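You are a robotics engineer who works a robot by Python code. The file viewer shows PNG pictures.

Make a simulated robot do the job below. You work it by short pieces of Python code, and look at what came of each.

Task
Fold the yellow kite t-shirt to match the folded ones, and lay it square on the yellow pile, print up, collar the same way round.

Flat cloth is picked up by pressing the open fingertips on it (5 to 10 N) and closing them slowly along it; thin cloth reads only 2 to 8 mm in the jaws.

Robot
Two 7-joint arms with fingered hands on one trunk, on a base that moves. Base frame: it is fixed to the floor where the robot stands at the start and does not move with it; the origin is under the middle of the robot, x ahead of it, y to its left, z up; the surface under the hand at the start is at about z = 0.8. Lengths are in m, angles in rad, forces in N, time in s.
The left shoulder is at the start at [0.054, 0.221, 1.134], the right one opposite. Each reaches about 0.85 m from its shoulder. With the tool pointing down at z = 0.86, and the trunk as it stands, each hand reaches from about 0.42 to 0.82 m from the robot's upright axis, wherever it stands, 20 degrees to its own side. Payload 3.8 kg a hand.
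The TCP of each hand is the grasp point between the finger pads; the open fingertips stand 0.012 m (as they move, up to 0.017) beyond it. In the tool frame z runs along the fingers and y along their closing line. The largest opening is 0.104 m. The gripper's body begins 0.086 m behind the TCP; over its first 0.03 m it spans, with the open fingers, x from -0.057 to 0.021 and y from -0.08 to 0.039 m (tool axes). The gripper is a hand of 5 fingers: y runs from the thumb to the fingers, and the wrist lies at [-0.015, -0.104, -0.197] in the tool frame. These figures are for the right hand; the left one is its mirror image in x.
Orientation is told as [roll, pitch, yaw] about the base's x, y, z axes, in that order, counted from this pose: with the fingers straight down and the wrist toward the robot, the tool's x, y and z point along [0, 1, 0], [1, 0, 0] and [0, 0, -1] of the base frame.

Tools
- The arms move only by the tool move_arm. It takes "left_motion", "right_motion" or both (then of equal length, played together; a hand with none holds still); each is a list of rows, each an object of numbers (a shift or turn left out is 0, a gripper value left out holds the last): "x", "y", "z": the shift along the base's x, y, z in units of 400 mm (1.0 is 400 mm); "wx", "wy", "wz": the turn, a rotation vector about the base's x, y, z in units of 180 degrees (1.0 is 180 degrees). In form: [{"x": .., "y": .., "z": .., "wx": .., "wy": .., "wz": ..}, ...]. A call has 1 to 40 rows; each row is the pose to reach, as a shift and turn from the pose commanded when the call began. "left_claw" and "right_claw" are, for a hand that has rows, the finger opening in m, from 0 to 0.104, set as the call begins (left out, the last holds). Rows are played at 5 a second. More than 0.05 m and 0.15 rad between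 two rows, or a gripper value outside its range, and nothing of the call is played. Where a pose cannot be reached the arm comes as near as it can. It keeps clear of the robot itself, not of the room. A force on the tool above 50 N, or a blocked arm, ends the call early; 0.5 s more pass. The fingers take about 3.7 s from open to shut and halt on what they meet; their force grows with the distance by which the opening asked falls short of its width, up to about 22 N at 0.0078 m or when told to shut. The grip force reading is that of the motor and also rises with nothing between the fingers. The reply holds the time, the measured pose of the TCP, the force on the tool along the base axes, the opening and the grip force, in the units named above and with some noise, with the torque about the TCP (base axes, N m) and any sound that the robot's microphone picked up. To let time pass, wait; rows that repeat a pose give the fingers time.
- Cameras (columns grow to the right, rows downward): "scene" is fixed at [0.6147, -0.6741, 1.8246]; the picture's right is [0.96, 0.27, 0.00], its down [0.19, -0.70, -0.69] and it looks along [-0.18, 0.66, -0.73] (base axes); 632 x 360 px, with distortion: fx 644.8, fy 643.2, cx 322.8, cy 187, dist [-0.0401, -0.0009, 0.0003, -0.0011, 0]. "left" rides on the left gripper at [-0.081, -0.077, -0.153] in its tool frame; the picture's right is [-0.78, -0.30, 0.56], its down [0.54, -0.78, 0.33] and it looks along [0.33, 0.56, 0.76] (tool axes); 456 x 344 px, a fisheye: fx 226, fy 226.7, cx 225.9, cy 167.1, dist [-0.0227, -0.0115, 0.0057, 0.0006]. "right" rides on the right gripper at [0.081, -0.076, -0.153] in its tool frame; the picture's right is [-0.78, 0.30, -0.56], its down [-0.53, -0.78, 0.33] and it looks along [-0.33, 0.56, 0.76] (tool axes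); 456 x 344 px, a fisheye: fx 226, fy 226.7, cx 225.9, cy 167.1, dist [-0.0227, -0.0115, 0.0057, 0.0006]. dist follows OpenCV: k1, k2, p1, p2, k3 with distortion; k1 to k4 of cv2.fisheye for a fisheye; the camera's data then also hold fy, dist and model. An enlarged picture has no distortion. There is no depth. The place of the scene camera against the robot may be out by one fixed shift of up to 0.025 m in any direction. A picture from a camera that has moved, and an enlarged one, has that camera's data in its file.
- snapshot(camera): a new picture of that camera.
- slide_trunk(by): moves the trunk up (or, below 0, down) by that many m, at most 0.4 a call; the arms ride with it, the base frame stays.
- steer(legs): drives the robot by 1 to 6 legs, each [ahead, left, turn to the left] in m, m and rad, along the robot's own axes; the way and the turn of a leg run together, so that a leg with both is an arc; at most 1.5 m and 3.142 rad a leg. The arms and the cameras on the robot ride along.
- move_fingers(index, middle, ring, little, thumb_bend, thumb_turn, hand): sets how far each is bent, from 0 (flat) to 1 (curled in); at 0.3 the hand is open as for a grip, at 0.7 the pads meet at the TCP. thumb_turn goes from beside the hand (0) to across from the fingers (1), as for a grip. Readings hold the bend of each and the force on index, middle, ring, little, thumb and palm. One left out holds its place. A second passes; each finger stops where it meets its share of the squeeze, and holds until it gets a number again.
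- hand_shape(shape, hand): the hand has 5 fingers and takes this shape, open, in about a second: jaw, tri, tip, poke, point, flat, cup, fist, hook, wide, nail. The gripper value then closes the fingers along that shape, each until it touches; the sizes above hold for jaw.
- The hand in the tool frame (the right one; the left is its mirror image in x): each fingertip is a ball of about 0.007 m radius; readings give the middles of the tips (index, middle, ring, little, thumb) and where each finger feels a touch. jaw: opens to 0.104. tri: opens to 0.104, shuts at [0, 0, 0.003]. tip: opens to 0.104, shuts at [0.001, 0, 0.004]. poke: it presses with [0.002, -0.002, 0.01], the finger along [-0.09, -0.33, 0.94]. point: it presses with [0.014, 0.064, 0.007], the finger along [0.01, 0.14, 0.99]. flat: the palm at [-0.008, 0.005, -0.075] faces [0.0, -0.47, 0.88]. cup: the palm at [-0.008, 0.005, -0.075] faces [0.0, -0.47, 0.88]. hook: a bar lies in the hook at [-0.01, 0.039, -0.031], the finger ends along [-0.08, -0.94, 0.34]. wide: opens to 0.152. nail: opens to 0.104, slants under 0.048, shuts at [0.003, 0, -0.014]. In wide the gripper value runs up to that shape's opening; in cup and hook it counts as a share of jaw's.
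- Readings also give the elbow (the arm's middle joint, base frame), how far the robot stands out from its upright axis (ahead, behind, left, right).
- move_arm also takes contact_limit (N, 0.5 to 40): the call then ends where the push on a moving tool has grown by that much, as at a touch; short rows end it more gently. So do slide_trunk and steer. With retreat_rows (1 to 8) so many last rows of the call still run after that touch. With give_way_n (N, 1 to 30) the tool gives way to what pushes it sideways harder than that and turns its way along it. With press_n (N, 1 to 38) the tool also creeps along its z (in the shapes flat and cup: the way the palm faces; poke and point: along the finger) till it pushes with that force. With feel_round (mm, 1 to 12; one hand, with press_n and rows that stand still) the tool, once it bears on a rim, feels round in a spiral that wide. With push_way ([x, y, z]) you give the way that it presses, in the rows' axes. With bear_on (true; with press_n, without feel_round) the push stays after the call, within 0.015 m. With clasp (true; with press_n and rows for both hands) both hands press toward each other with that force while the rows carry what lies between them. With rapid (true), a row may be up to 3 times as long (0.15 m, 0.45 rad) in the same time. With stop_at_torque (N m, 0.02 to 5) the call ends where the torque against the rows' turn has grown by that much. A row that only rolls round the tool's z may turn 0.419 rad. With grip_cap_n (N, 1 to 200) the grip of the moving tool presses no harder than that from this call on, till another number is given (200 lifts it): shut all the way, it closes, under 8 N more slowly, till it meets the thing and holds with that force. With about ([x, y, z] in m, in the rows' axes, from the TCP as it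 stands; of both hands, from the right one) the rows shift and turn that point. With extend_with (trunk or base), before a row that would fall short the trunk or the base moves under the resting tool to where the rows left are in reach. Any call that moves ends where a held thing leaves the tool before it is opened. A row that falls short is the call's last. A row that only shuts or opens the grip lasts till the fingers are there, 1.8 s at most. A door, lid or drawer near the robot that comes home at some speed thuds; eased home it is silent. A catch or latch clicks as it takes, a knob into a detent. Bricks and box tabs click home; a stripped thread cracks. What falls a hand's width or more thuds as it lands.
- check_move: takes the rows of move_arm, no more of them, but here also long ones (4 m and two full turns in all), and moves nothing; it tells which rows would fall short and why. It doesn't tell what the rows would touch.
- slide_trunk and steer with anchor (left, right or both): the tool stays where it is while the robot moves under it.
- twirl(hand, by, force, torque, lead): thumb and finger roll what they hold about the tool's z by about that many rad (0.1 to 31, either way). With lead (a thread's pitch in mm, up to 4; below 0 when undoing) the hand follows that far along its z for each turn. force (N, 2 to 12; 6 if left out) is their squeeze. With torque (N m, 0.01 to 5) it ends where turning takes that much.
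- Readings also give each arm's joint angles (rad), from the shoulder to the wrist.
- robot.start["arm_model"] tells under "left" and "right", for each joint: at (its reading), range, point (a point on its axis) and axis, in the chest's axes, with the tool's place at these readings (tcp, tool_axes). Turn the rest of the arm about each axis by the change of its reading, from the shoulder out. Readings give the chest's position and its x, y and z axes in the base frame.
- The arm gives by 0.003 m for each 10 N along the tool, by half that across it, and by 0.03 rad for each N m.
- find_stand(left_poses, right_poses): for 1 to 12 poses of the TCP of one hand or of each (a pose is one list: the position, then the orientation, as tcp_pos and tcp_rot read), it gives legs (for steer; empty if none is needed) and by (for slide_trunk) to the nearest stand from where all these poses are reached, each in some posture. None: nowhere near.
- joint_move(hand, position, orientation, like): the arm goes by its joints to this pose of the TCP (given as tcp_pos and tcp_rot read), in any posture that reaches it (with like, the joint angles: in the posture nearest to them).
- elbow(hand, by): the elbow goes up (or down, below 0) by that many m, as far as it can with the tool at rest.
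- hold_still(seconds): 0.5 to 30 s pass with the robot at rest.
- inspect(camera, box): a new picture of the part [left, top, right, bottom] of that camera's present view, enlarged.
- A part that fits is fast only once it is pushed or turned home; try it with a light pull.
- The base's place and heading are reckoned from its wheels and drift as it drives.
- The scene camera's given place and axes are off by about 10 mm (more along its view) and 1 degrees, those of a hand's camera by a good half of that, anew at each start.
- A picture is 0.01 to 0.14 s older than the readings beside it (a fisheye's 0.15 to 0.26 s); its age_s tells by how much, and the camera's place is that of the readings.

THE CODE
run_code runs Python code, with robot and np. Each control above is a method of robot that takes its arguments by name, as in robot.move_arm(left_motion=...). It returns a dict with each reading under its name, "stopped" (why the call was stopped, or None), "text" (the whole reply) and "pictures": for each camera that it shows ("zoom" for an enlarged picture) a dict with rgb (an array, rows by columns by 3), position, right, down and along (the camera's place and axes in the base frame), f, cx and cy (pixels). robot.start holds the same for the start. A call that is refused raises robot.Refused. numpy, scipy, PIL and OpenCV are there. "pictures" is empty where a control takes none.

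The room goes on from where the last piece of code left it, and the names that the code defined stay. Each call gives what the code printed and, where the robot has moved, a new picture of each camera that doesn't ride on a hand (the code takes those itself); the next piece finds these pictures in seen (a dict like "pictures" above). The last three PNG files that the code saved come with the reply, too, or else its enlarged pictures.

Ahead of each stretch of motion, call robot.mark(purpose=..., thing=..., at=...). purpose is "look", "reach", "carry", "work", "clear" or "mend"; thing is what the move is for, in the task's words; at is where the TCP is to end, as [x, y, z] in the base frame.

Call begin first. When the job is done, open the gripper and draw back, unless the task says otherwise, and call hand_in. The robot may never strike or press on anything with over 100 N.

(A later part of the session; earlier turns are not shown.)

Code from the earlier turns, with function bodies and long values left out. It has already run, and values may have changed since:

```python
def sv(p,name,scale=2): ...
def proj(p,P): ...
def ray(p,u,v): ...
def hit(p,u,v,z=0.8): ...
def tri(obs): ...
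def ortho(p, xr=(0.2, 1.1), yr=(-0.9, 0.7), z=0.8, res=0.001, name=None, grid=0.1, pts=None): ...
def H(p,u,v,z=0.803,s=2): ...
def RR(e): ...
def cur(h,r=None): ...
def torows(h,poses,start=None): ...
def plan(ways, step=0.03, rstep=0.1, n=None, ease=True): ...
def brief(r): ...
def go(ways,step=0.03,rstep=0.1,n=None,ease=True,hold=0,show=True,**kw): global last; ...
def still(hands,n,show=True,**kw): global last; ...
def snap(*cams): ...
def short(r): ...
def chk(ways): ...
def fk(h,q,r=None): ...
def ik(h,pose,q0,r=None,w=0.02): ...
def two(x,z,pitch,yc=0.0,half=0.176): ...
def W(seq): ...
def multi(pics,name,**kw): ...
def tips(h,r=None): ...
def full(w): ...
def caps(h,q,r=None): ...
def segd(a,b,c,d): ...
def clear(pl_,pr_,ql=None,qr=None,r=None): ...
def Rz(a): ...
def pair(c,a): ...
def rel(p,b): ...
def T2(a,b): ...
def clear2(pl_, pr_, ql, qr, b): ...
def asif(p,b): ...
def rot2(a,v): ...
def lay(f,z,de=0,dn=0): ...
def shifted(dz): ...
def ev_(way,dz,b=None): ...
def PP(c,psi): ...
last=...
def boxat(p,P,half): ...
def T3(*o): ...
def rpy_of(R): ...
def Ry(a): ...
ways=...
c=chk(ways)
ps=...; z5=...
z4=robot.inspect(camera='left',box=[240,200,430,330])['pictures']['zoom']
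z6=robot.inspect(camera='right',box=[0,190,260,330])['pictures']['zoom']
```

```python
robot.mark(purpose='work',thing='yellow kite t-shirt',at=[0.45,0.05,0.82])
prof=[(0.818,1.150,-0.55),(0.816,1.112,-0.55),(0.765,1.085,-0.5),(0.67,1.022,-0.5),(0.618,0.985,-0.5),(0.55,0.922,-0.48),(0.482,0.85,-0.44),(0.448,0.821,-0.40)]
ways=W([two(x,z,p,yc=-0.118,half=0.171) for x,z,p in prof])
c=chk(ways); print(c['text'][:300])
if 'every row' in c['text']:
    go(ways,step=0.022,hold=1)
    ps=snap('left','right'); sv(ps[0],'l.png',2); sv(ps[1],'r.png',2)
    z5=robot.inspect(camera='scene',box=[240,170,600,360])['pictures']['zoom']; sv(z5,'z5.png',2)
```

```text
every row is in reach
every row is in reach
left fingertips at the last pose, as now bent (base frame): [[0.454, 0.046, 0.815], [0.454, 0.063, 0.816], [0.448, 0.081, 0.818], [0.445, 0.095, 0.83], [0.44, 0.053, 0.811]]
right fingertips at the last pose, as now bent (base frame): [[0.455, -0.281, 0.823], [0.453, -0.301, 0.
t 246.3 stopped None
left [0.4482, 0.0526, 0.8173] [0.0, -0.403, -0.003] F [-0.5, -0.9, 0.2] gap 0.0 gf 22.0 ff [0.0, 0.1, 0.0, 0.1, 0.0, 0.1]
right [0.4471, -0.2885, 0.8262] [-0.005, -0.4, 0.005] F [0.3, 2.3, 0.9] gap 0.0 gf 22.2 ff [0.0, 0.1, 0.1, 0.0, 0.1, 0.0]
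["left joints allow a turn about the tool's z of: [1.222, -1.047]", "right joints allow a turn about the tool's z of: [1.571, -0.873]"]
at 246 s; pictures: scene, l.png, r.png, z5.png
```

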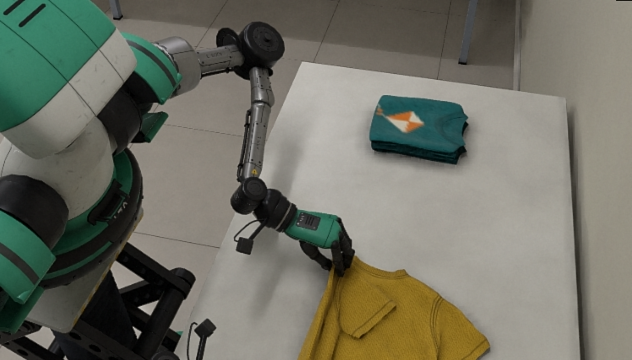

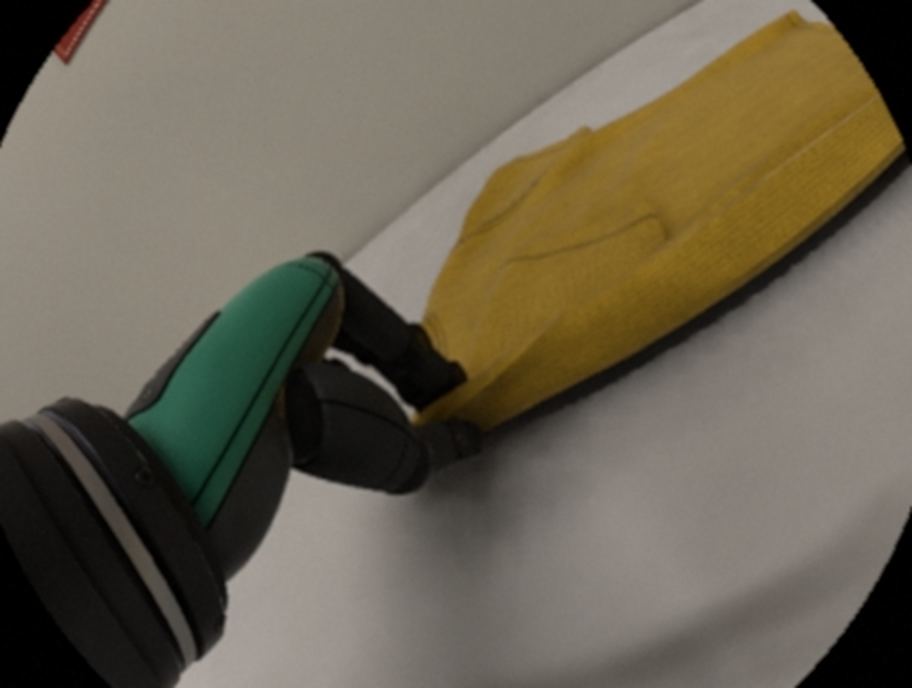

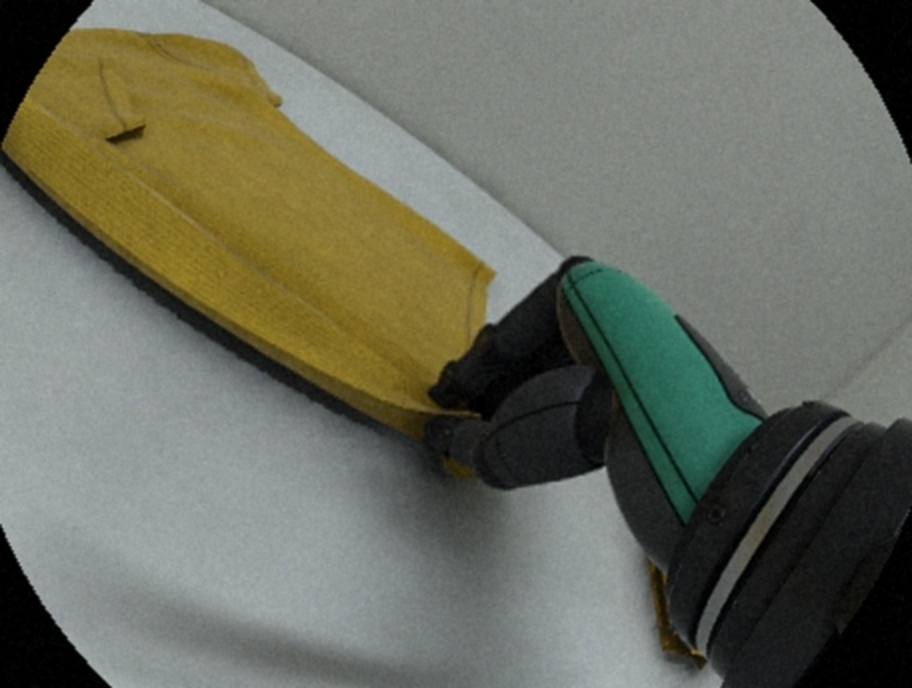

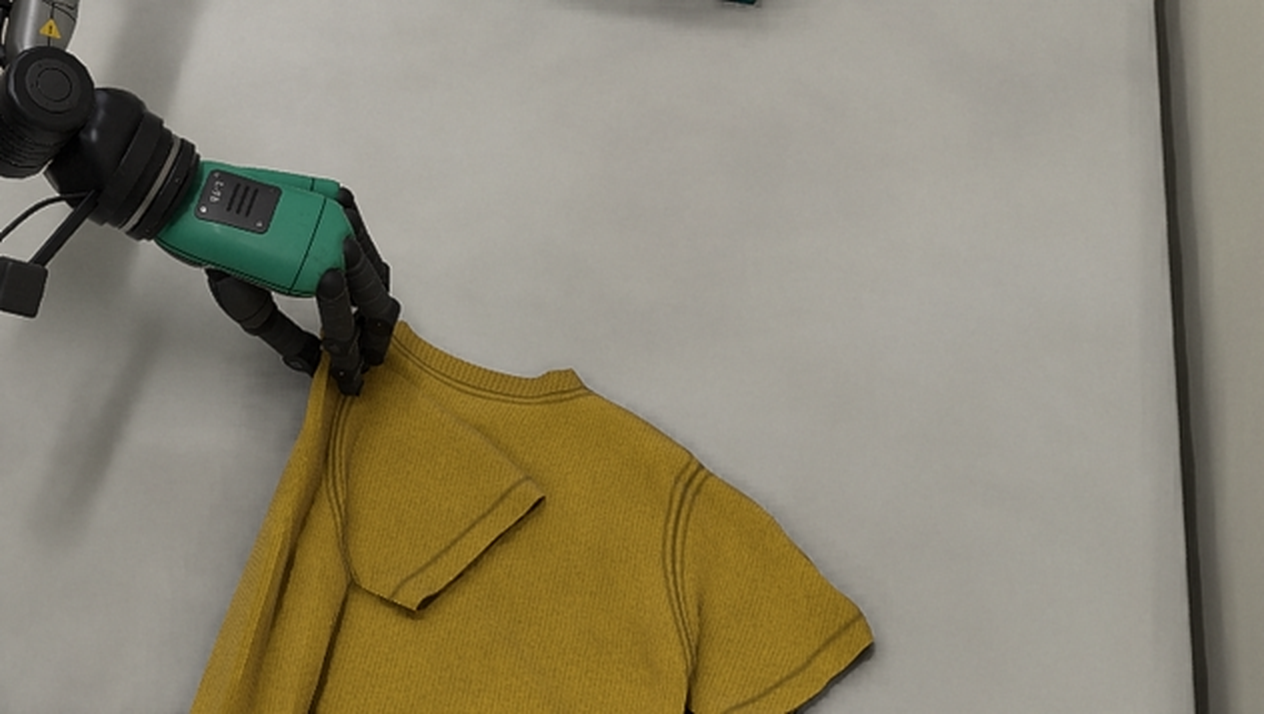

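```python
ortho(z5,xr=(0.38,0.85),yr=(-0.2,0.15),z=0.803,res=0.0006,name='o3.png',grid=0.05)
for nm,u,v in (('neck far',570,370),('neck near',403,322),('tip',872,625),('tip2',873,643),('shoulder',697,462),('flap tip',545,497),('flap cuff',418,610),('flap pit',352,582)):
    print(nm,np.round(hit(z5,u/2,v/2,0.804),3))
print('hem far',T3((ps[0],793,11),(ps[1],496,273)), np.round(hit(ps[1],248,136.5,0.809),3))
```

```text
neck far [0.567 0.085 0.804]
neck near [0.469 0.092 0.804]
tip [ 0.745 -0.031  0.804]
tip2 [ 0.746 -0.042  0.804]
shoulder [0.644 0.043 0.804]
flap tip [ 0.569 -0.001  0.804]
flap cuff [ 0.52  -0.085  0.804]
flap pit [ 0.483 -0.078  0.804]
hem far (array([ 0.6381, -0.3283,  0.8119]), array([0.0035, 0.0035])) [ 0.655 -0.334  0.809]
at 246 s; pictures: o3.png
```

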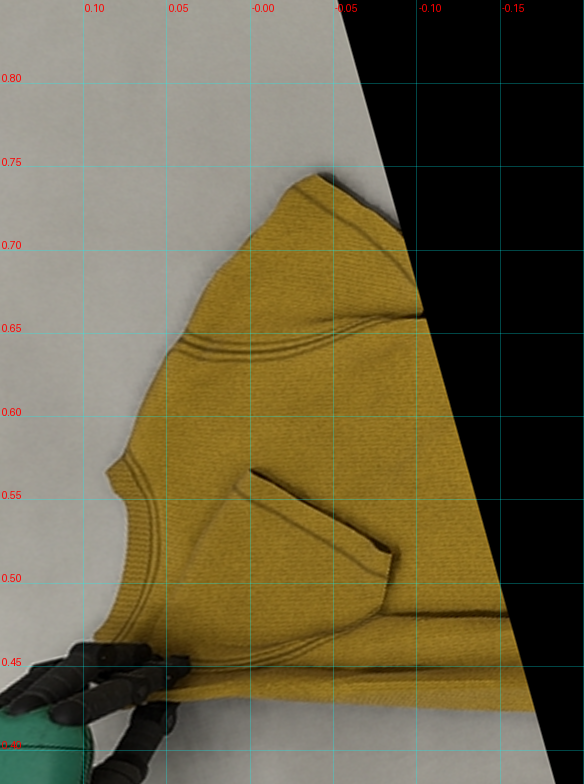

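```python
robot.mark(purpose='reach',thing='yellow kite t-shirt',at=[0.715,-0.025,0.88])
L0=cur('left'); R0=cur('right')
go(W([([0.448,0.053,0.824,0,-0.40,0],[0.447,-0.2885,0.834,0,-0.40,0])]),n=6,left_claw=0.036,right_claw=0.036,show=False)
ways=W([([0.448,0.055,0.875,0,-0.32,0],[0.447,-0.29,0.885,0,-0.32,0]),
        ([0.56,0.03,0.91,0,-0.15,0],[0.53,-0.295,0.915,0,-0.15,0]),
        ([0.712,-0.02,0.885,0,0,0],[0.64,-0.30,0.895,0,0,0])])
c=chk(ways); print(c['text'][:100])
go(ways,step=0.03,hold=1)
ps=snap('left','right'); sv(ps[0],'l.png',2); sv(ps[1],'r.png',2)
z5=robot.inspect(camera='scene',box=[240,170,600,360])['pictures']['zoom']; sv(z5,'z5.png',2)
```

```text
every row is in reach
every row is in reach
left fingertips at the last pose, as now bent (base frame): [[0.737, -0.026, 0
t 252.1 stopped None
left [0.7124, -0.0201, 0.8849] [0.0, 0.0, 0.0] F [-0.3, 0.2, 0.1] gap 0.0343 gf 0.0 ff [0.0, 0.0, 0.1, 0.0, 0.0, 0.0]
right [0.6397, -0.3004, 0.8948] [0.004, -0.002, 0.002] F [-0.1, 0.4, -0.3] gap 0.0364 gf 0.0 ff [0.1, 0.1, 0.0, 0.0, 0.0, 0.0]
["left joints allow a turn about the tool's z of: [0.873, -0.873]", "right joints allow a turn about the tool's z of: [1.745, -1.571]"]
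at 252 s; pictures: scene, l.png, r.png, z5.png
```

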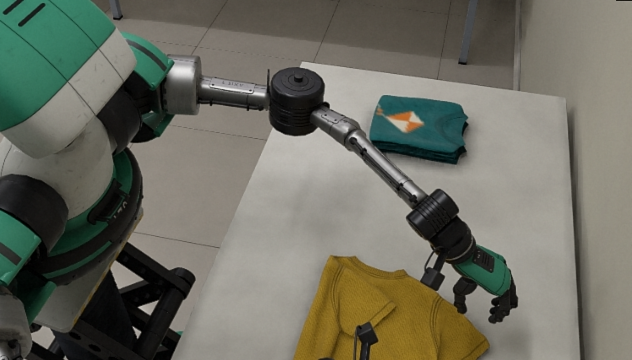

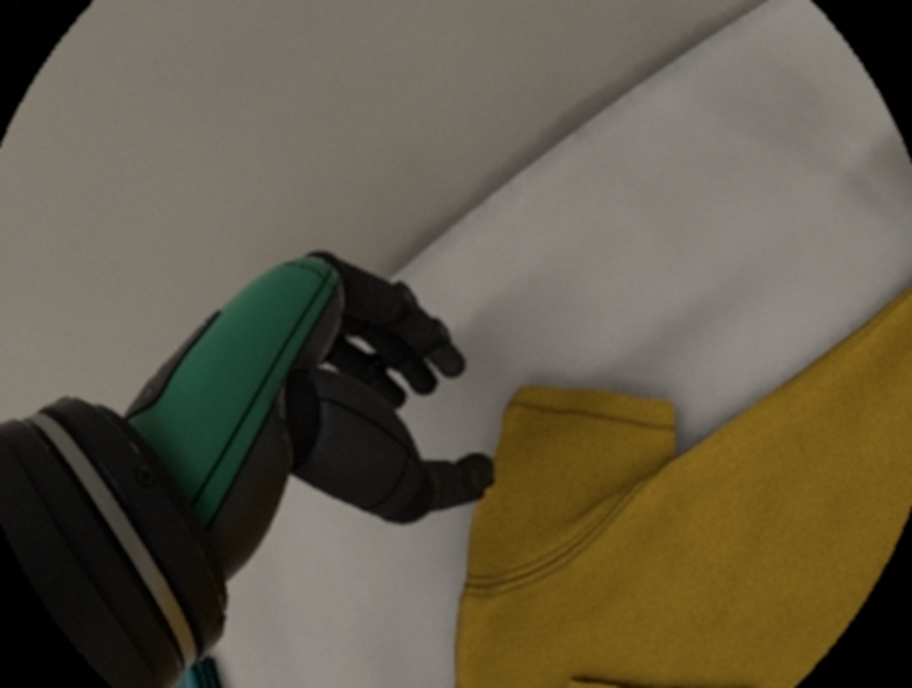

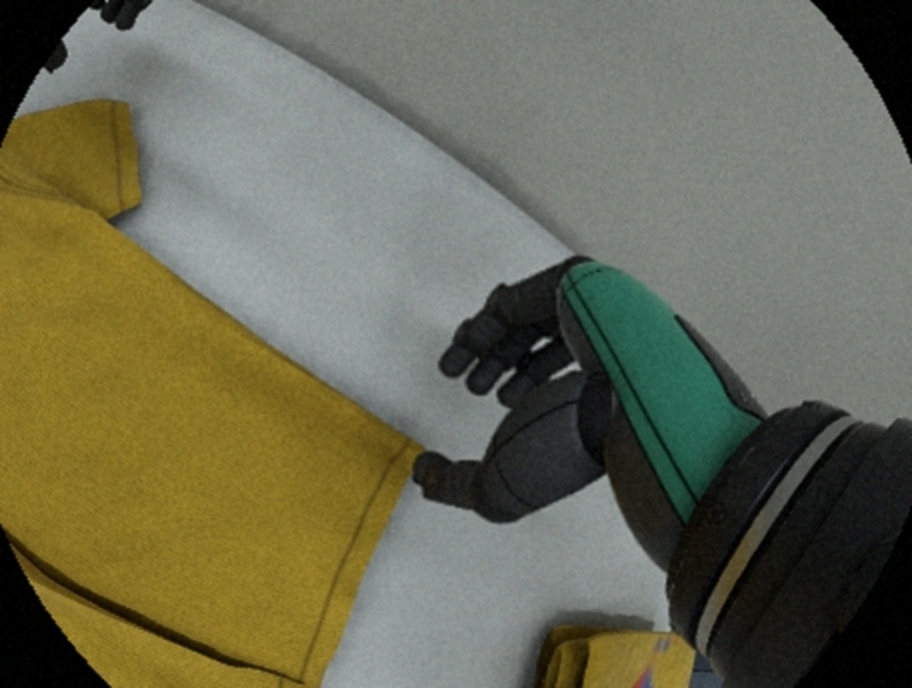

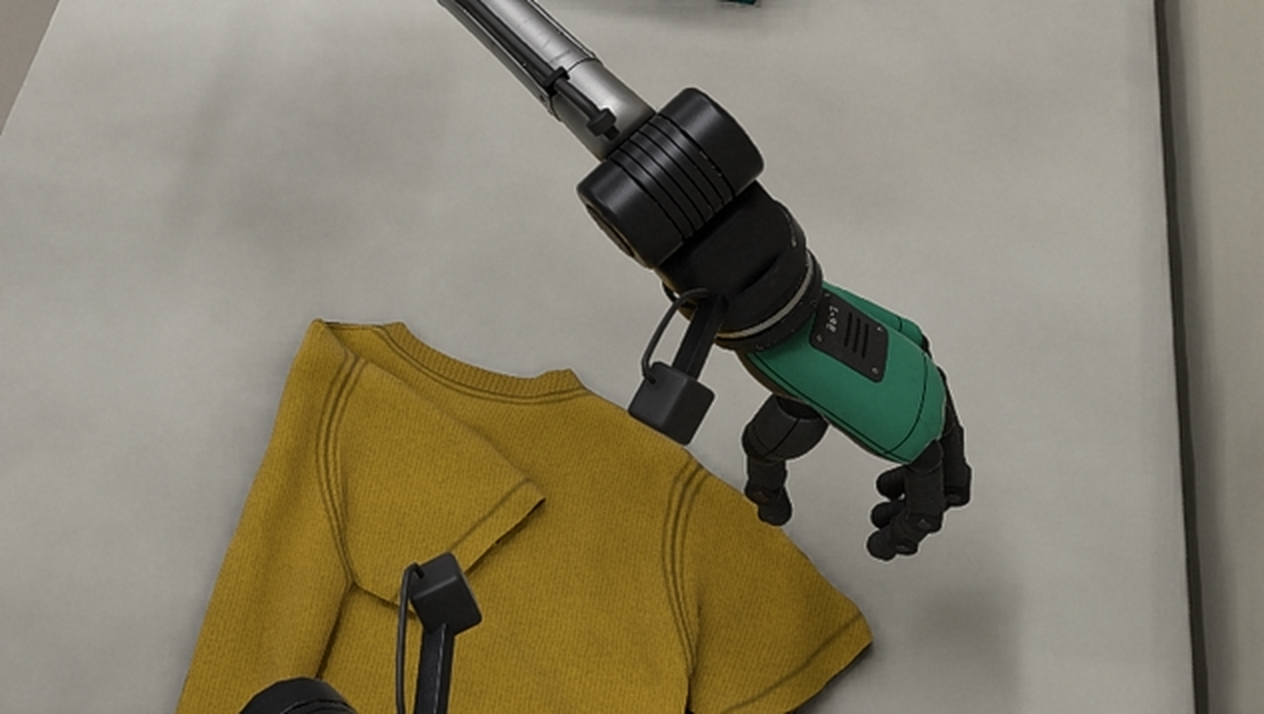

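```python
ortho(ps[0],xr=(0.38,0.82),yr=(-0.42,0.15),z=0.801,res=0.0006,name='o1.png',grid=0.05)
ortho(ps[1],xr=(0.38,0.82),yr=(-0.42,0.15),z=0.810,res=0.0006,name='o2.png',grid=0.05)
ortho(z5,xr=(0.38,0.82),yr=(-0.42,0.15),z=0.803,res=0.0006,name='o3.png',grid=0.05)
print('tip',T3((ps[0],522,386),(ps[1],128,101)))
print('cuff',T3((ps[0],673,403),(ps[1],141,206)))
print('pit',T3((ps[0],677,456),(ps[1],108,221)))
```

```text
tip (array([ 0.742 , -0.0326,  0.8126]), array([0.0002, 0.0002]))
cuff (array([ 0.6918, -0.1009,  0.7982]), array([0.0009, 0.0009]))
pit (array([ 0.6672, -0.0908,  0.8011]), array([0.0009, 0.0009]))
at 252 s; pictures: o1.png, o2.png, o3.png
```

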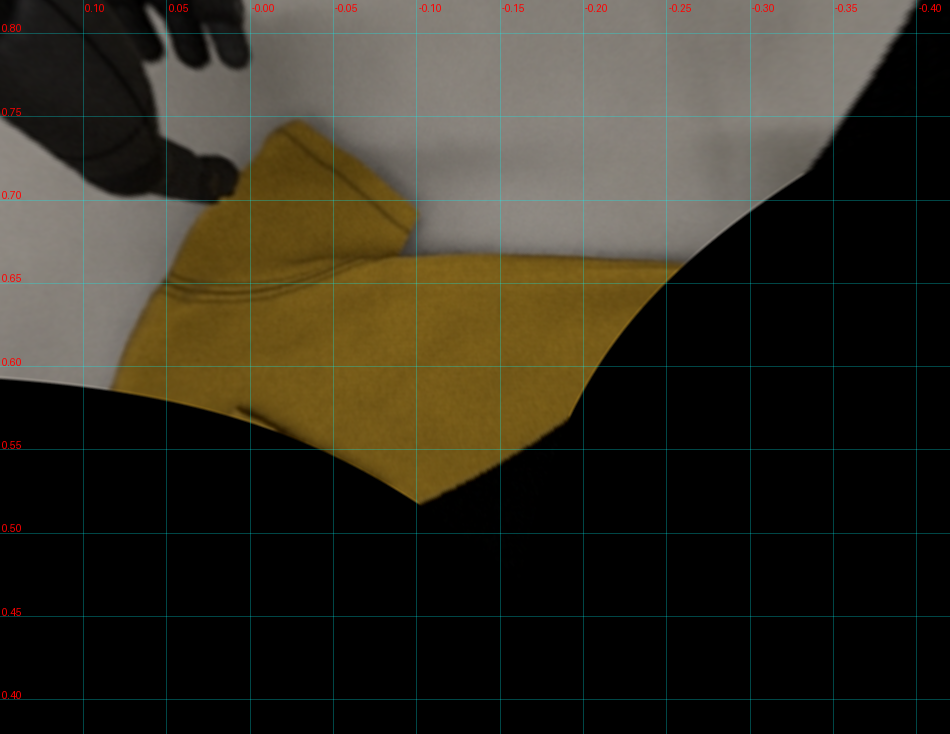

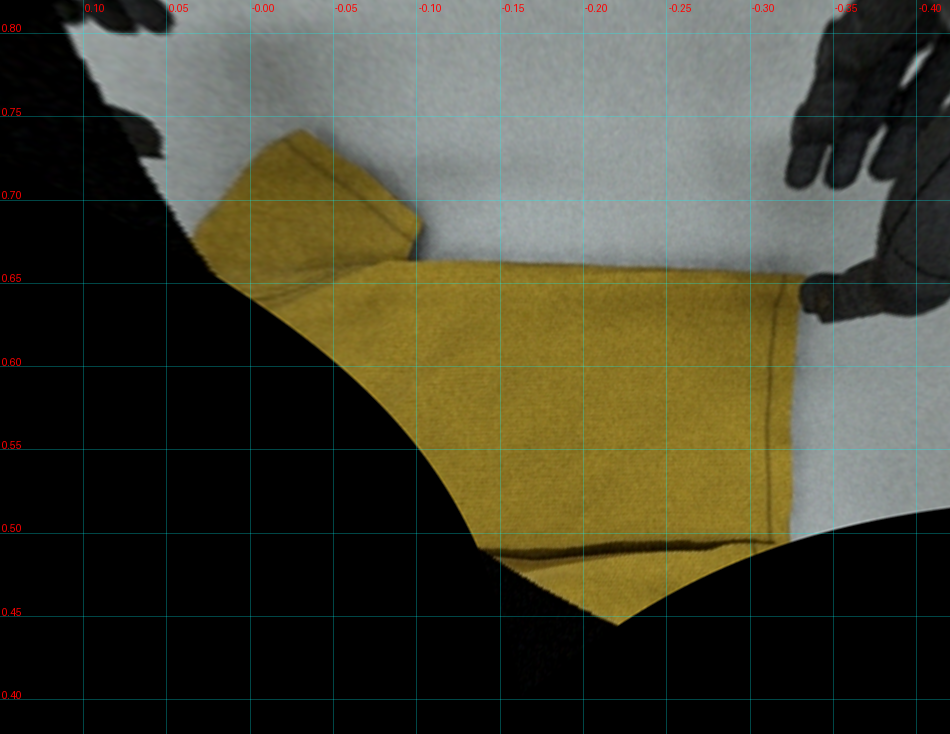

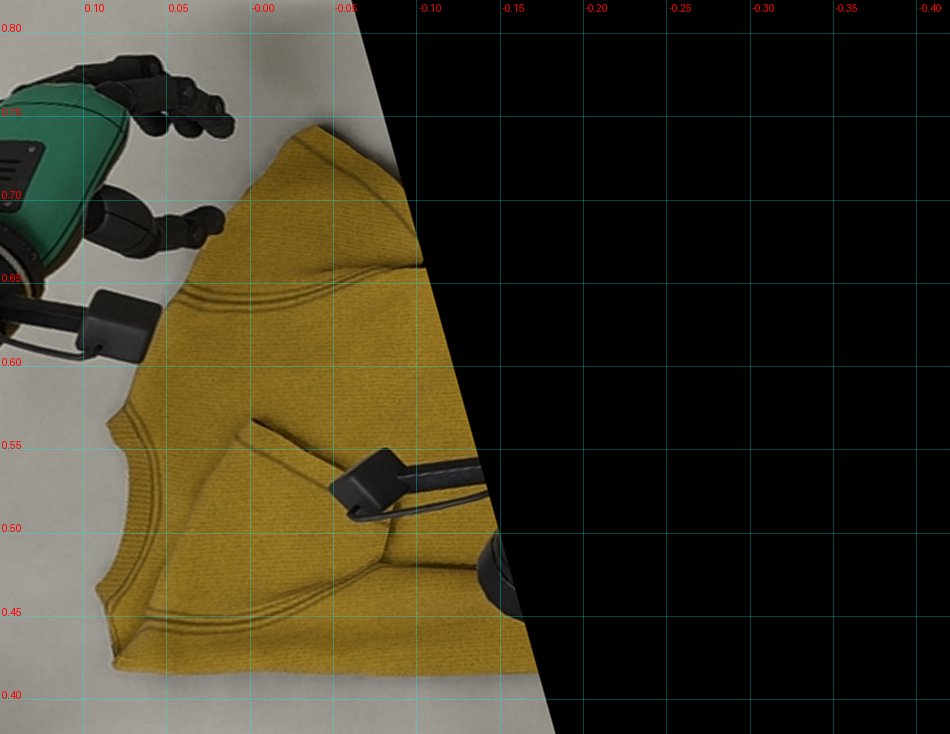

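```python
robot.mark(purpose='reach',thing='yellow kite t-shirt',at=[0.711,-0.031,0.808])
go(W([([0.711,-0.031,0.812,0,0,0],[0.633,-0.304,0.8205,0,0,0])]),step=0.02,right_claw=0.028)
still(['left','right'],4,press_n=7,show=False)
ps=snap('left','right'); sv(ps[0],'l.png',2); sv(ps[1],'r.png',2); brief(last)
```

```text
t 253.9 stopped None
left [0.711, -0.0313, 0.8117] [0.0, -0.002, -0.002] F [-0.4, 0.1, 0.1] gap 0.0343 gf 0.3 ff [0.0, 0.1, 0.0, 0.0, 0.0, 0.0]
right [0.6337, -0.3039, 0.821] [-0.003, -0.002, 0.0] F [-0.2, 0.3, -0.2] gap 0.0294 gf 0.1 ff [0.0, 0.0, 0.0, 0.0, 0.0, 0.0]
["left joints allow a turn about the tool's z of: [0.873, -0.698]", "right joints allow a turn about the tool's z of: [1.745, -1.571]"]
t 255.2 stopped None
left [0.7109, -0.0304, 0.8084] [-0.003, -0.002, -0.002] F [-0.4, 0.5, 5.3] gap 0.0352 gf 0.0 ff [0.0, 0.1, 0.0, 0.0, 0.0, 0.1]
right [0.6331, -0.3044, 0.8156] [-0.002, -0.003, -0.002] F [-0.6, 0.5, 8.0] gap 0.0293 gf 3.8 ff [0.0, 0.0, 0.1, 0.1, 0.1, 0.0]
["left joints allow a turn about the tool's z of: [0.698, -0.698]", "right joints allow a turn about the tool's z of: [1.745, -1.571]"]
at 255 s; pictures: scene, l.png, r.png
```

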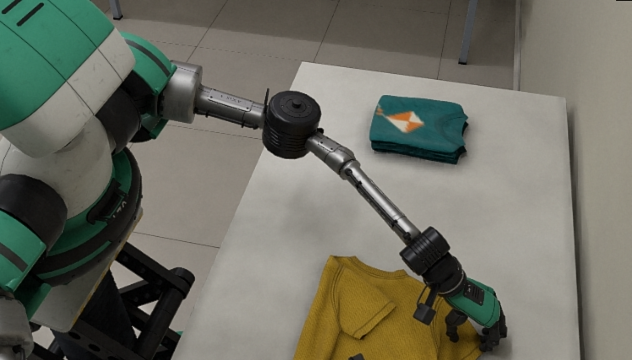

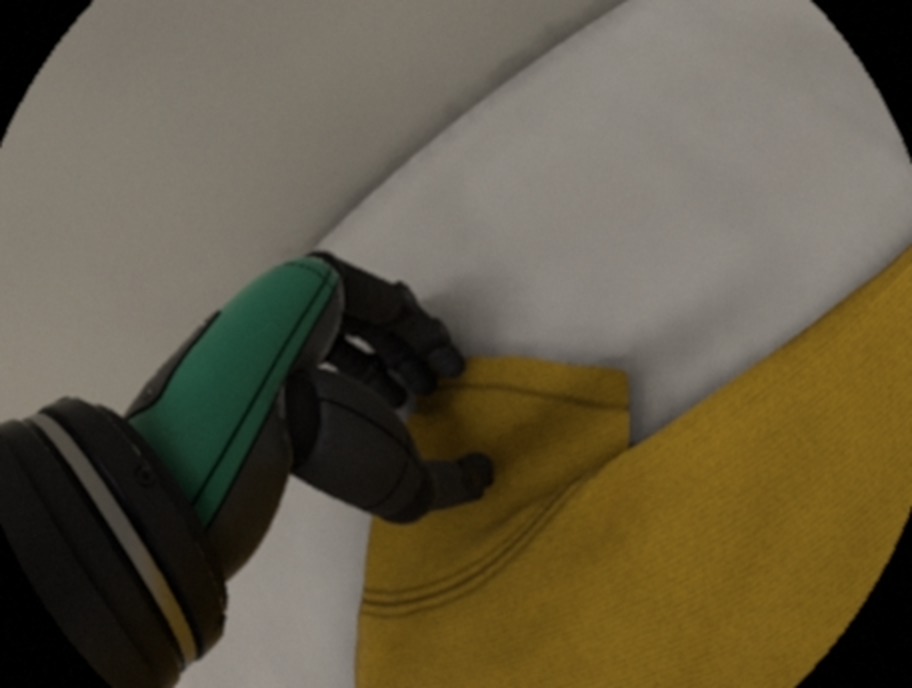

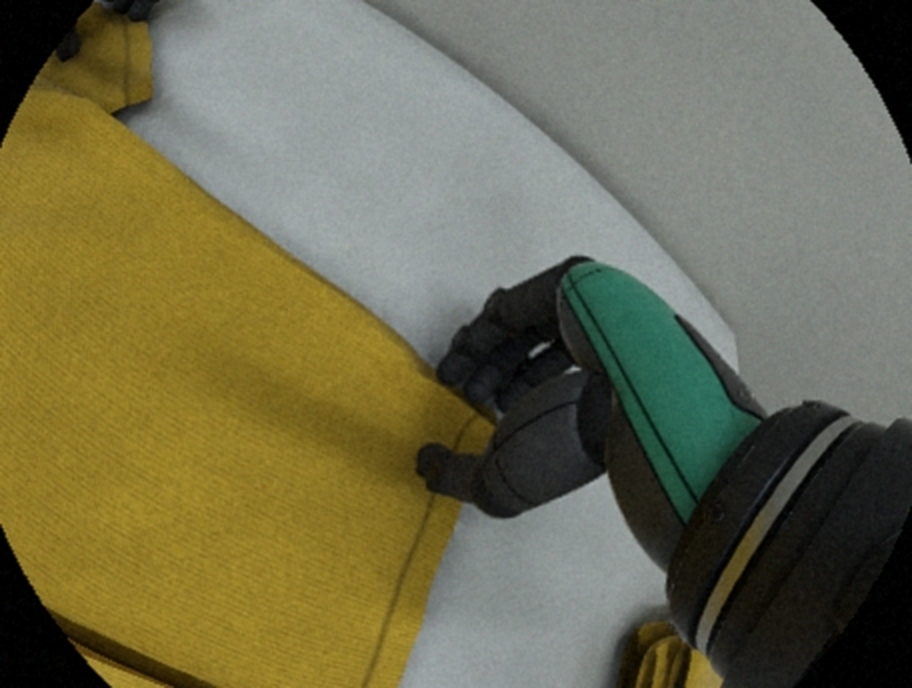

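```python
still(['left','right'],9,press_n=7,left_claw=0,right_claw=0)
ps=snap('left','right'); sv(ps[0],'l.png',2); sv(ps[1],'r.png',2)
z5=robot.inspect(camera='scene',box=[240,170,600,360])['pictures']['zoom']
ortho(z5,xr=(0.38,0.82),yr=(-0.2,0.15),z=0.803,res=0.0006,name='o3.png',grid=0.05)
```

```text
t 259.0 stopped None
left [0.7103, -0.0307, 0.8088] [-0.003, 0.0, -0.002] F [-0.6, 0.9, 7.2] gap 0.0 gf 21.6 ff [0.1, 0.0, 0.0, 0.0, 0.0, 0.0]
right [0.6334, -0.304, 0.8158] [0.0, -0.011, -0.002] F [-0.2, 0.4, 7.8] gap 0.0033 gf 22.4 ff [0.0, 0.1, 0.1, 0.1, 0.0, 0.0]
["left joints allow a turn about the tool's z of: [0.698, -0.698]", "right joints allow a turn about the tool's z of: [1.745, -1.571]"]
at 259 s; pictures: scene, l.png, r.png, o3.png
```

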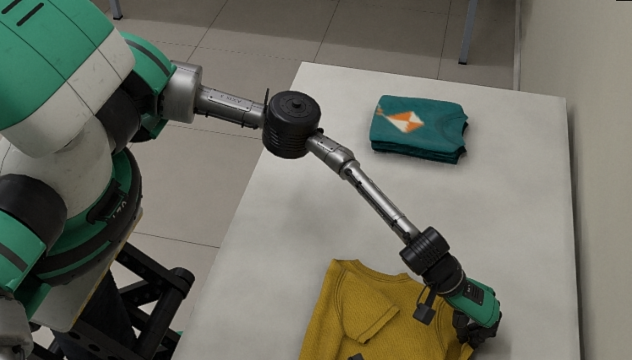

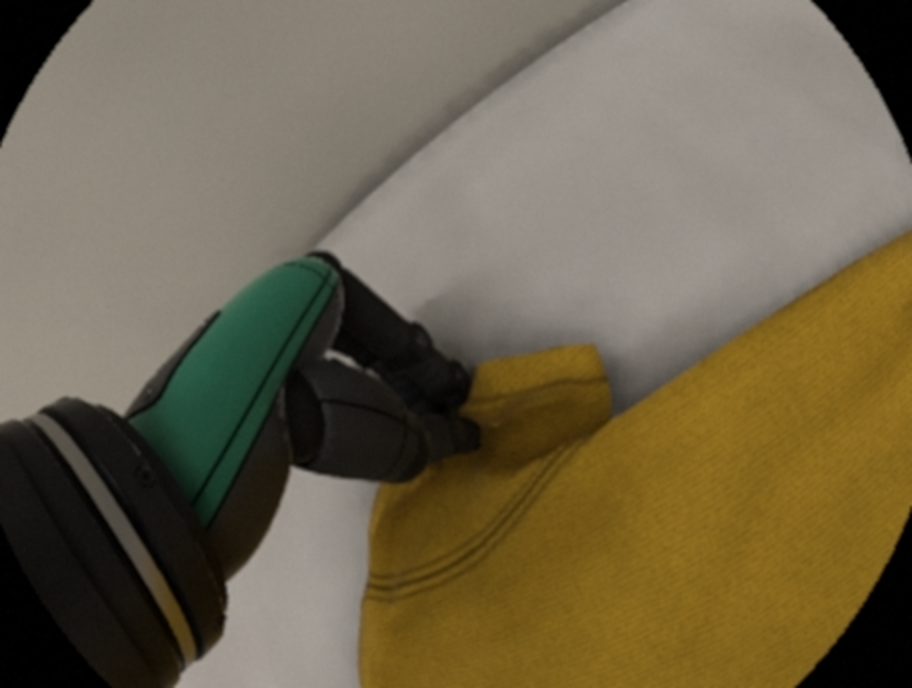

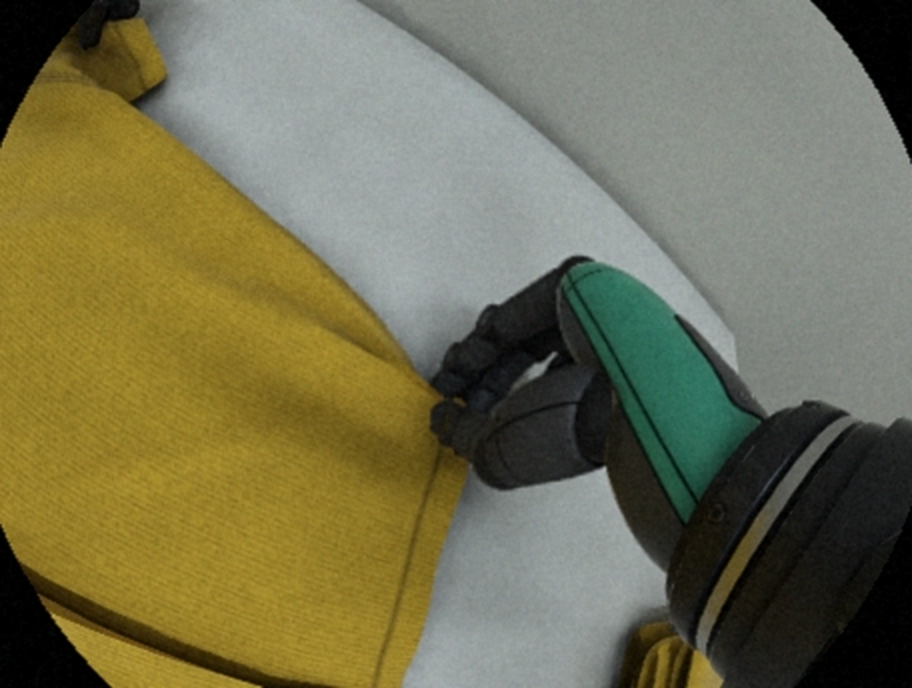

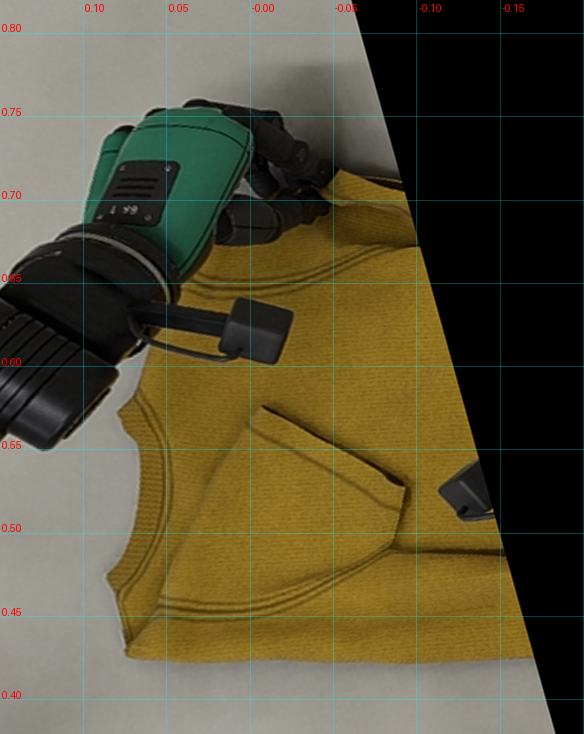

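```python
robot.mark(purpose='work',thing='yellow kite t-shirt',at=[0.53,-0.02,0.832])
ways=W([([0.700,-0.029,0.838,0,-0.08,0],[0.631,-0.304,0.832,0,-0.08,0]),
        ([0.665,-0.026,0.876,0,-0.25,0],[0.622,-0.304,0.847,0,-0.25,0]),
        ([0.620,-0.023,0.895,0,-0.42,0],[0.607,-0.304,0.856,0,-0.42,0]),
        ([0.575,-0.021,0.872,0,-0.58,0],[0.590,-0.304,0.850,0,-0.58,0]),
        ([0.532,-0.019,0.832,0,-0.70,0],[0.575,-0.304,0.839,0,-0.70,0])])
c=chk(ways); print(c['text'][:200])
if 'every row' in c['text']:
    go(ways,step=0.016,hold=1)
    ps=snap('left','right'); sv(ps[0],'l.png',2); sv(ps[1],'r.png',2)
    z5=robot.inspect(camera='scene',box=[240,170,600,360])['pictures']['zoom']
    ortho(z5,xr=(0.38,0.82),yr=(-0.2,0.15),z=0.806,res=0.0006,name='o3.png',grid=0.05)
```

```text
every row is in reach
every row is in reach
left fingertips at the last pose, as now bent (base frame): [[0.54, -0.026, 0.826], [0.537, -0.009, 0.825], [0.532, 0.009, 0.827], [0.526, 0.024, 0.837], [0.529, -0.019, 0.818]]

t 263.2 stopped None
left [0.5328, -0.0187, 0.8275] [-0.003, -0.7, 0.005] F [-0.6, 1.5, 0.3] gap 0.0 gf 22.1 ff [0.0, 0.0, 0.1, 0.0, 0.0, 0.0]
right [0.5742, -0.3038, 0.8335] [-0.002, -0.686, -0.004] F [-0.1, 0.7, 0.8] gap 0.0025 gf 22.3 ff [0.0, 0.1, 0.1, 0.0, 0.1, 0.0]
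["left joints allow a turn about the tool's z of: [1.745, -2.269]", "right joints allow a turn about the tool's z of: [2.269, -5.585]"]
at 263 s; pictures: scene, l.png, r.png, o3.png
```

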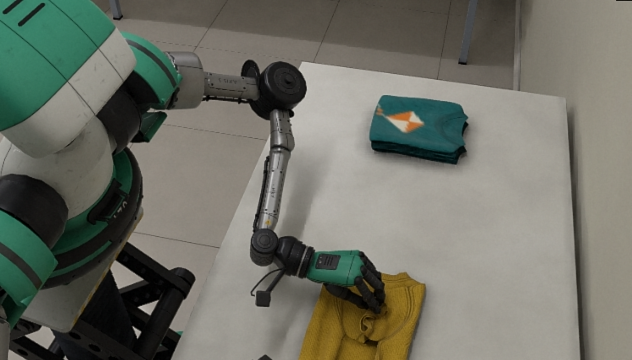

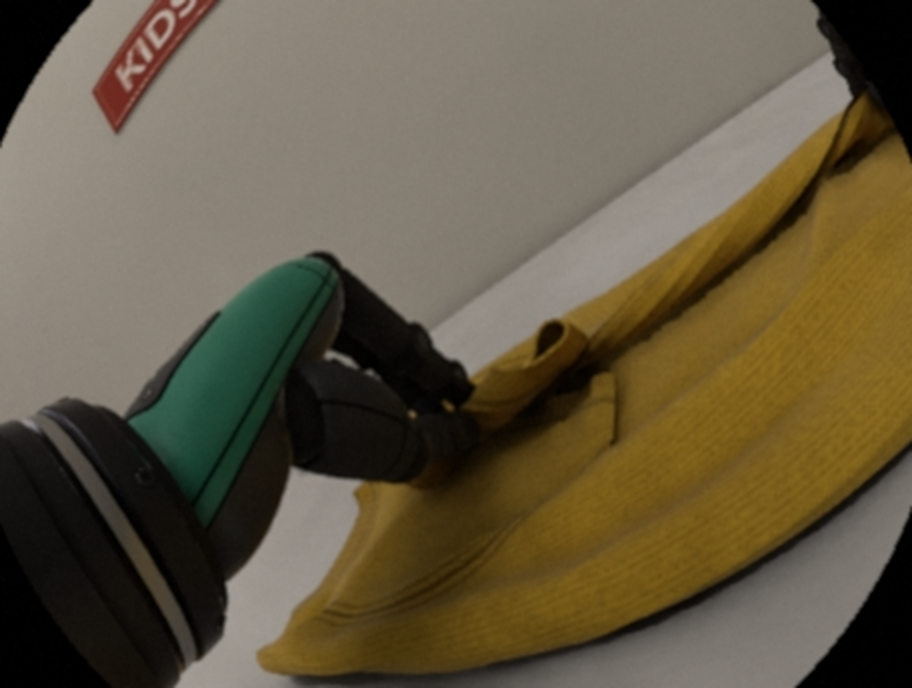

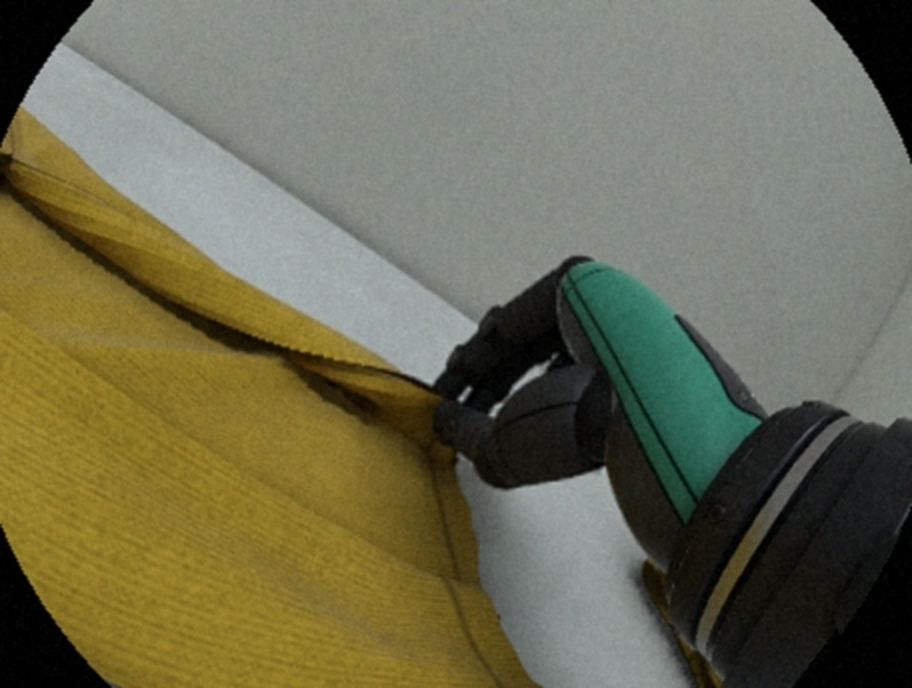

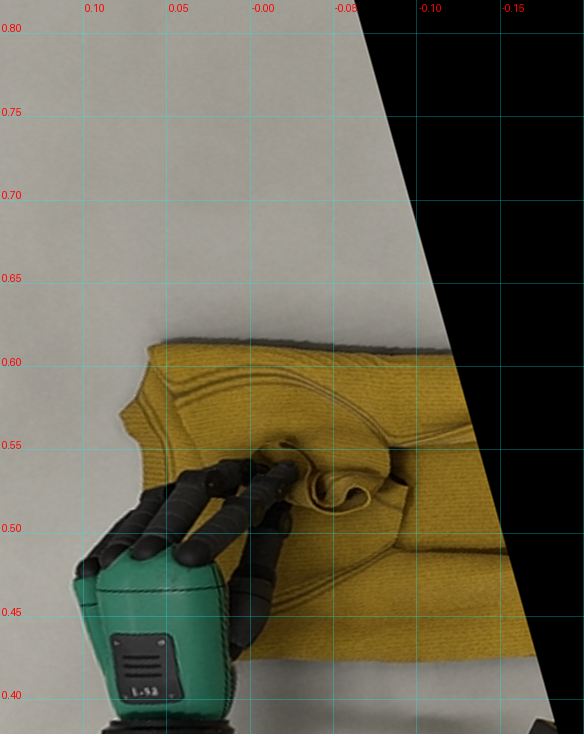

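```python
multi_=None
ortho(ps[1],xr=(0.38,0.70),yr=(-0.40,0.0),z=0.815,res=0.0005,name='o2.png',grid=0.05)
ortho(ps[0],xr=(0.38,0.70),yr=(-0.40,0.1),z=0.806,res=0.0005,name='o1.png',grid=0.05)
z6=robot.inspect(camera='right',box=[90,110,290,310])['pictures']['zoom']; sv(z6,'z6.png',2)
```

```text
at 263 s; pictures: o2.png, o1.png, z6.png
```

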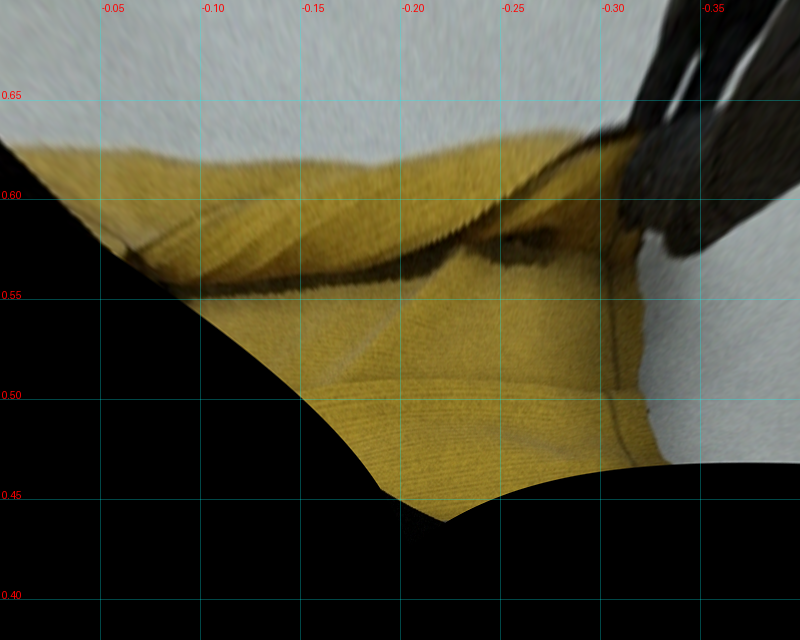

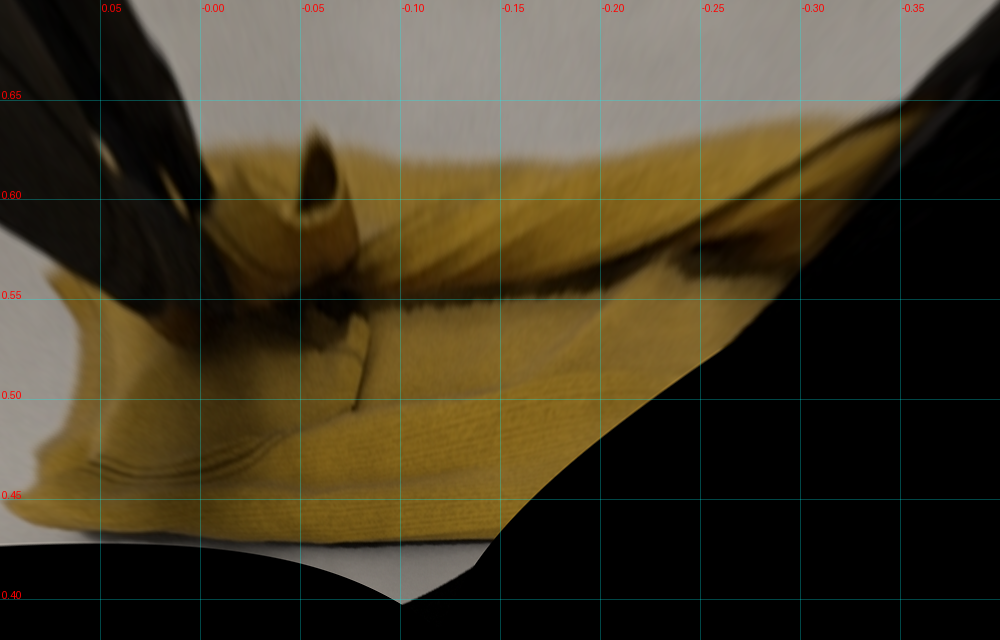

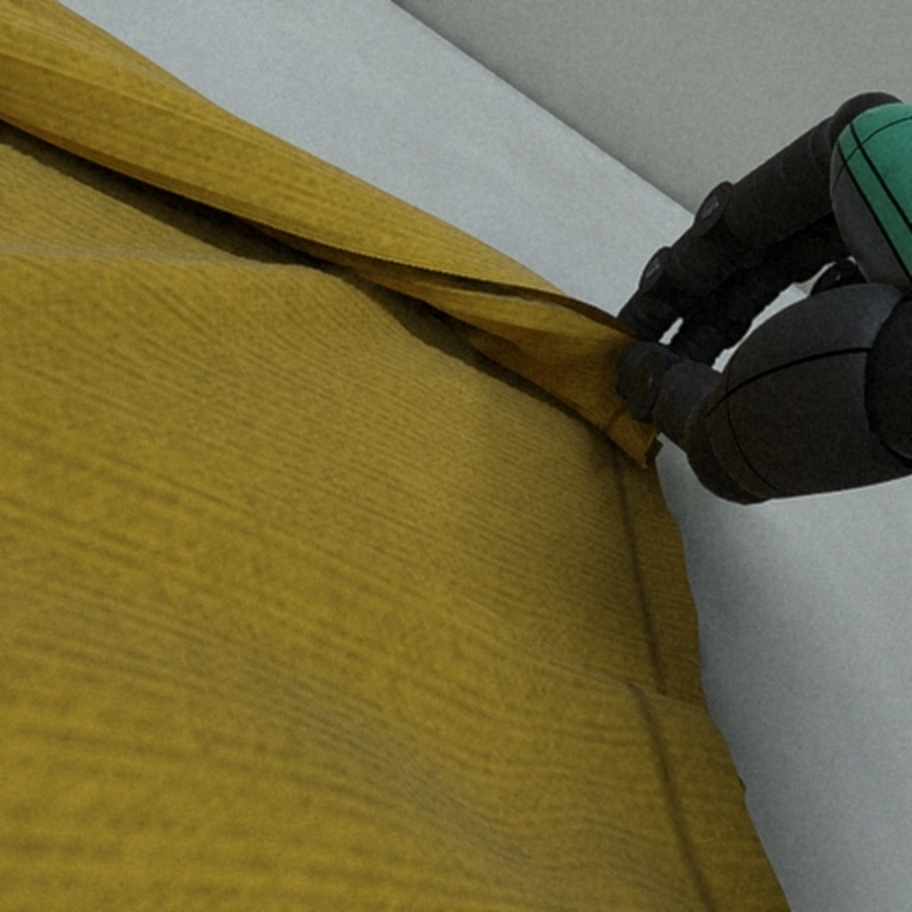

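```python
robot.mark(purpose='clear',thing='yellow kite t-shirt',at=[0.48,0.03,0.90])
go(W([([0.522,-0.017,0.832,0,-0.70,0],[0.565,-0.304,0.838,0,-0.70,0])]),n=6,left_claw=0.03,right_claw=0.03,show=False)
go(W([([0.495,-0.012,0.848,0,-0.66,0],[0.54,-0.304,0.853,0,-0.66,0]),
      ([0.475,0.03,0.905,0,-0.35,-0.35],[0.54,-0.27,0.915,0,-0.35,0.2])]),step=0.025,hold=1)
ps=snap('left','right'); sv(ps[0],'l.png',2); sv(ps[1],'r.png',2)
z5=robot.inspect(camera='scene',box=[240,170,600,360])['pictures']['zoom']; sv(z5,'z5.png',2)
```

```text
t 267.0 stopped None
left [0.4747, 0.0305, 0.9049] [-0.002, -0.347, -0.356] F [-0.2, 0.4, -0.2] gap 0.0304 gf 0.1 ff [0.1, 0.0, 0.0, 0.0, 0.0, 0.0]
right [0.5403, -0.2691, 0.9159] [0.0, -0.349, 0.199] F [0.2, 0.4, -0.2] gap 0.0298 gf 0.1 ff [0.0, 0.1, 0.0, 0.1, 0.0, 0.1]
["left joints allow a turn about the tool's z of: [0.524, -1.92]", "right joints allow a turn about the tool's z of: [2.094, -0.524]"]
at 267 s; pictures: scene, l.png, r.png, z5.png
```

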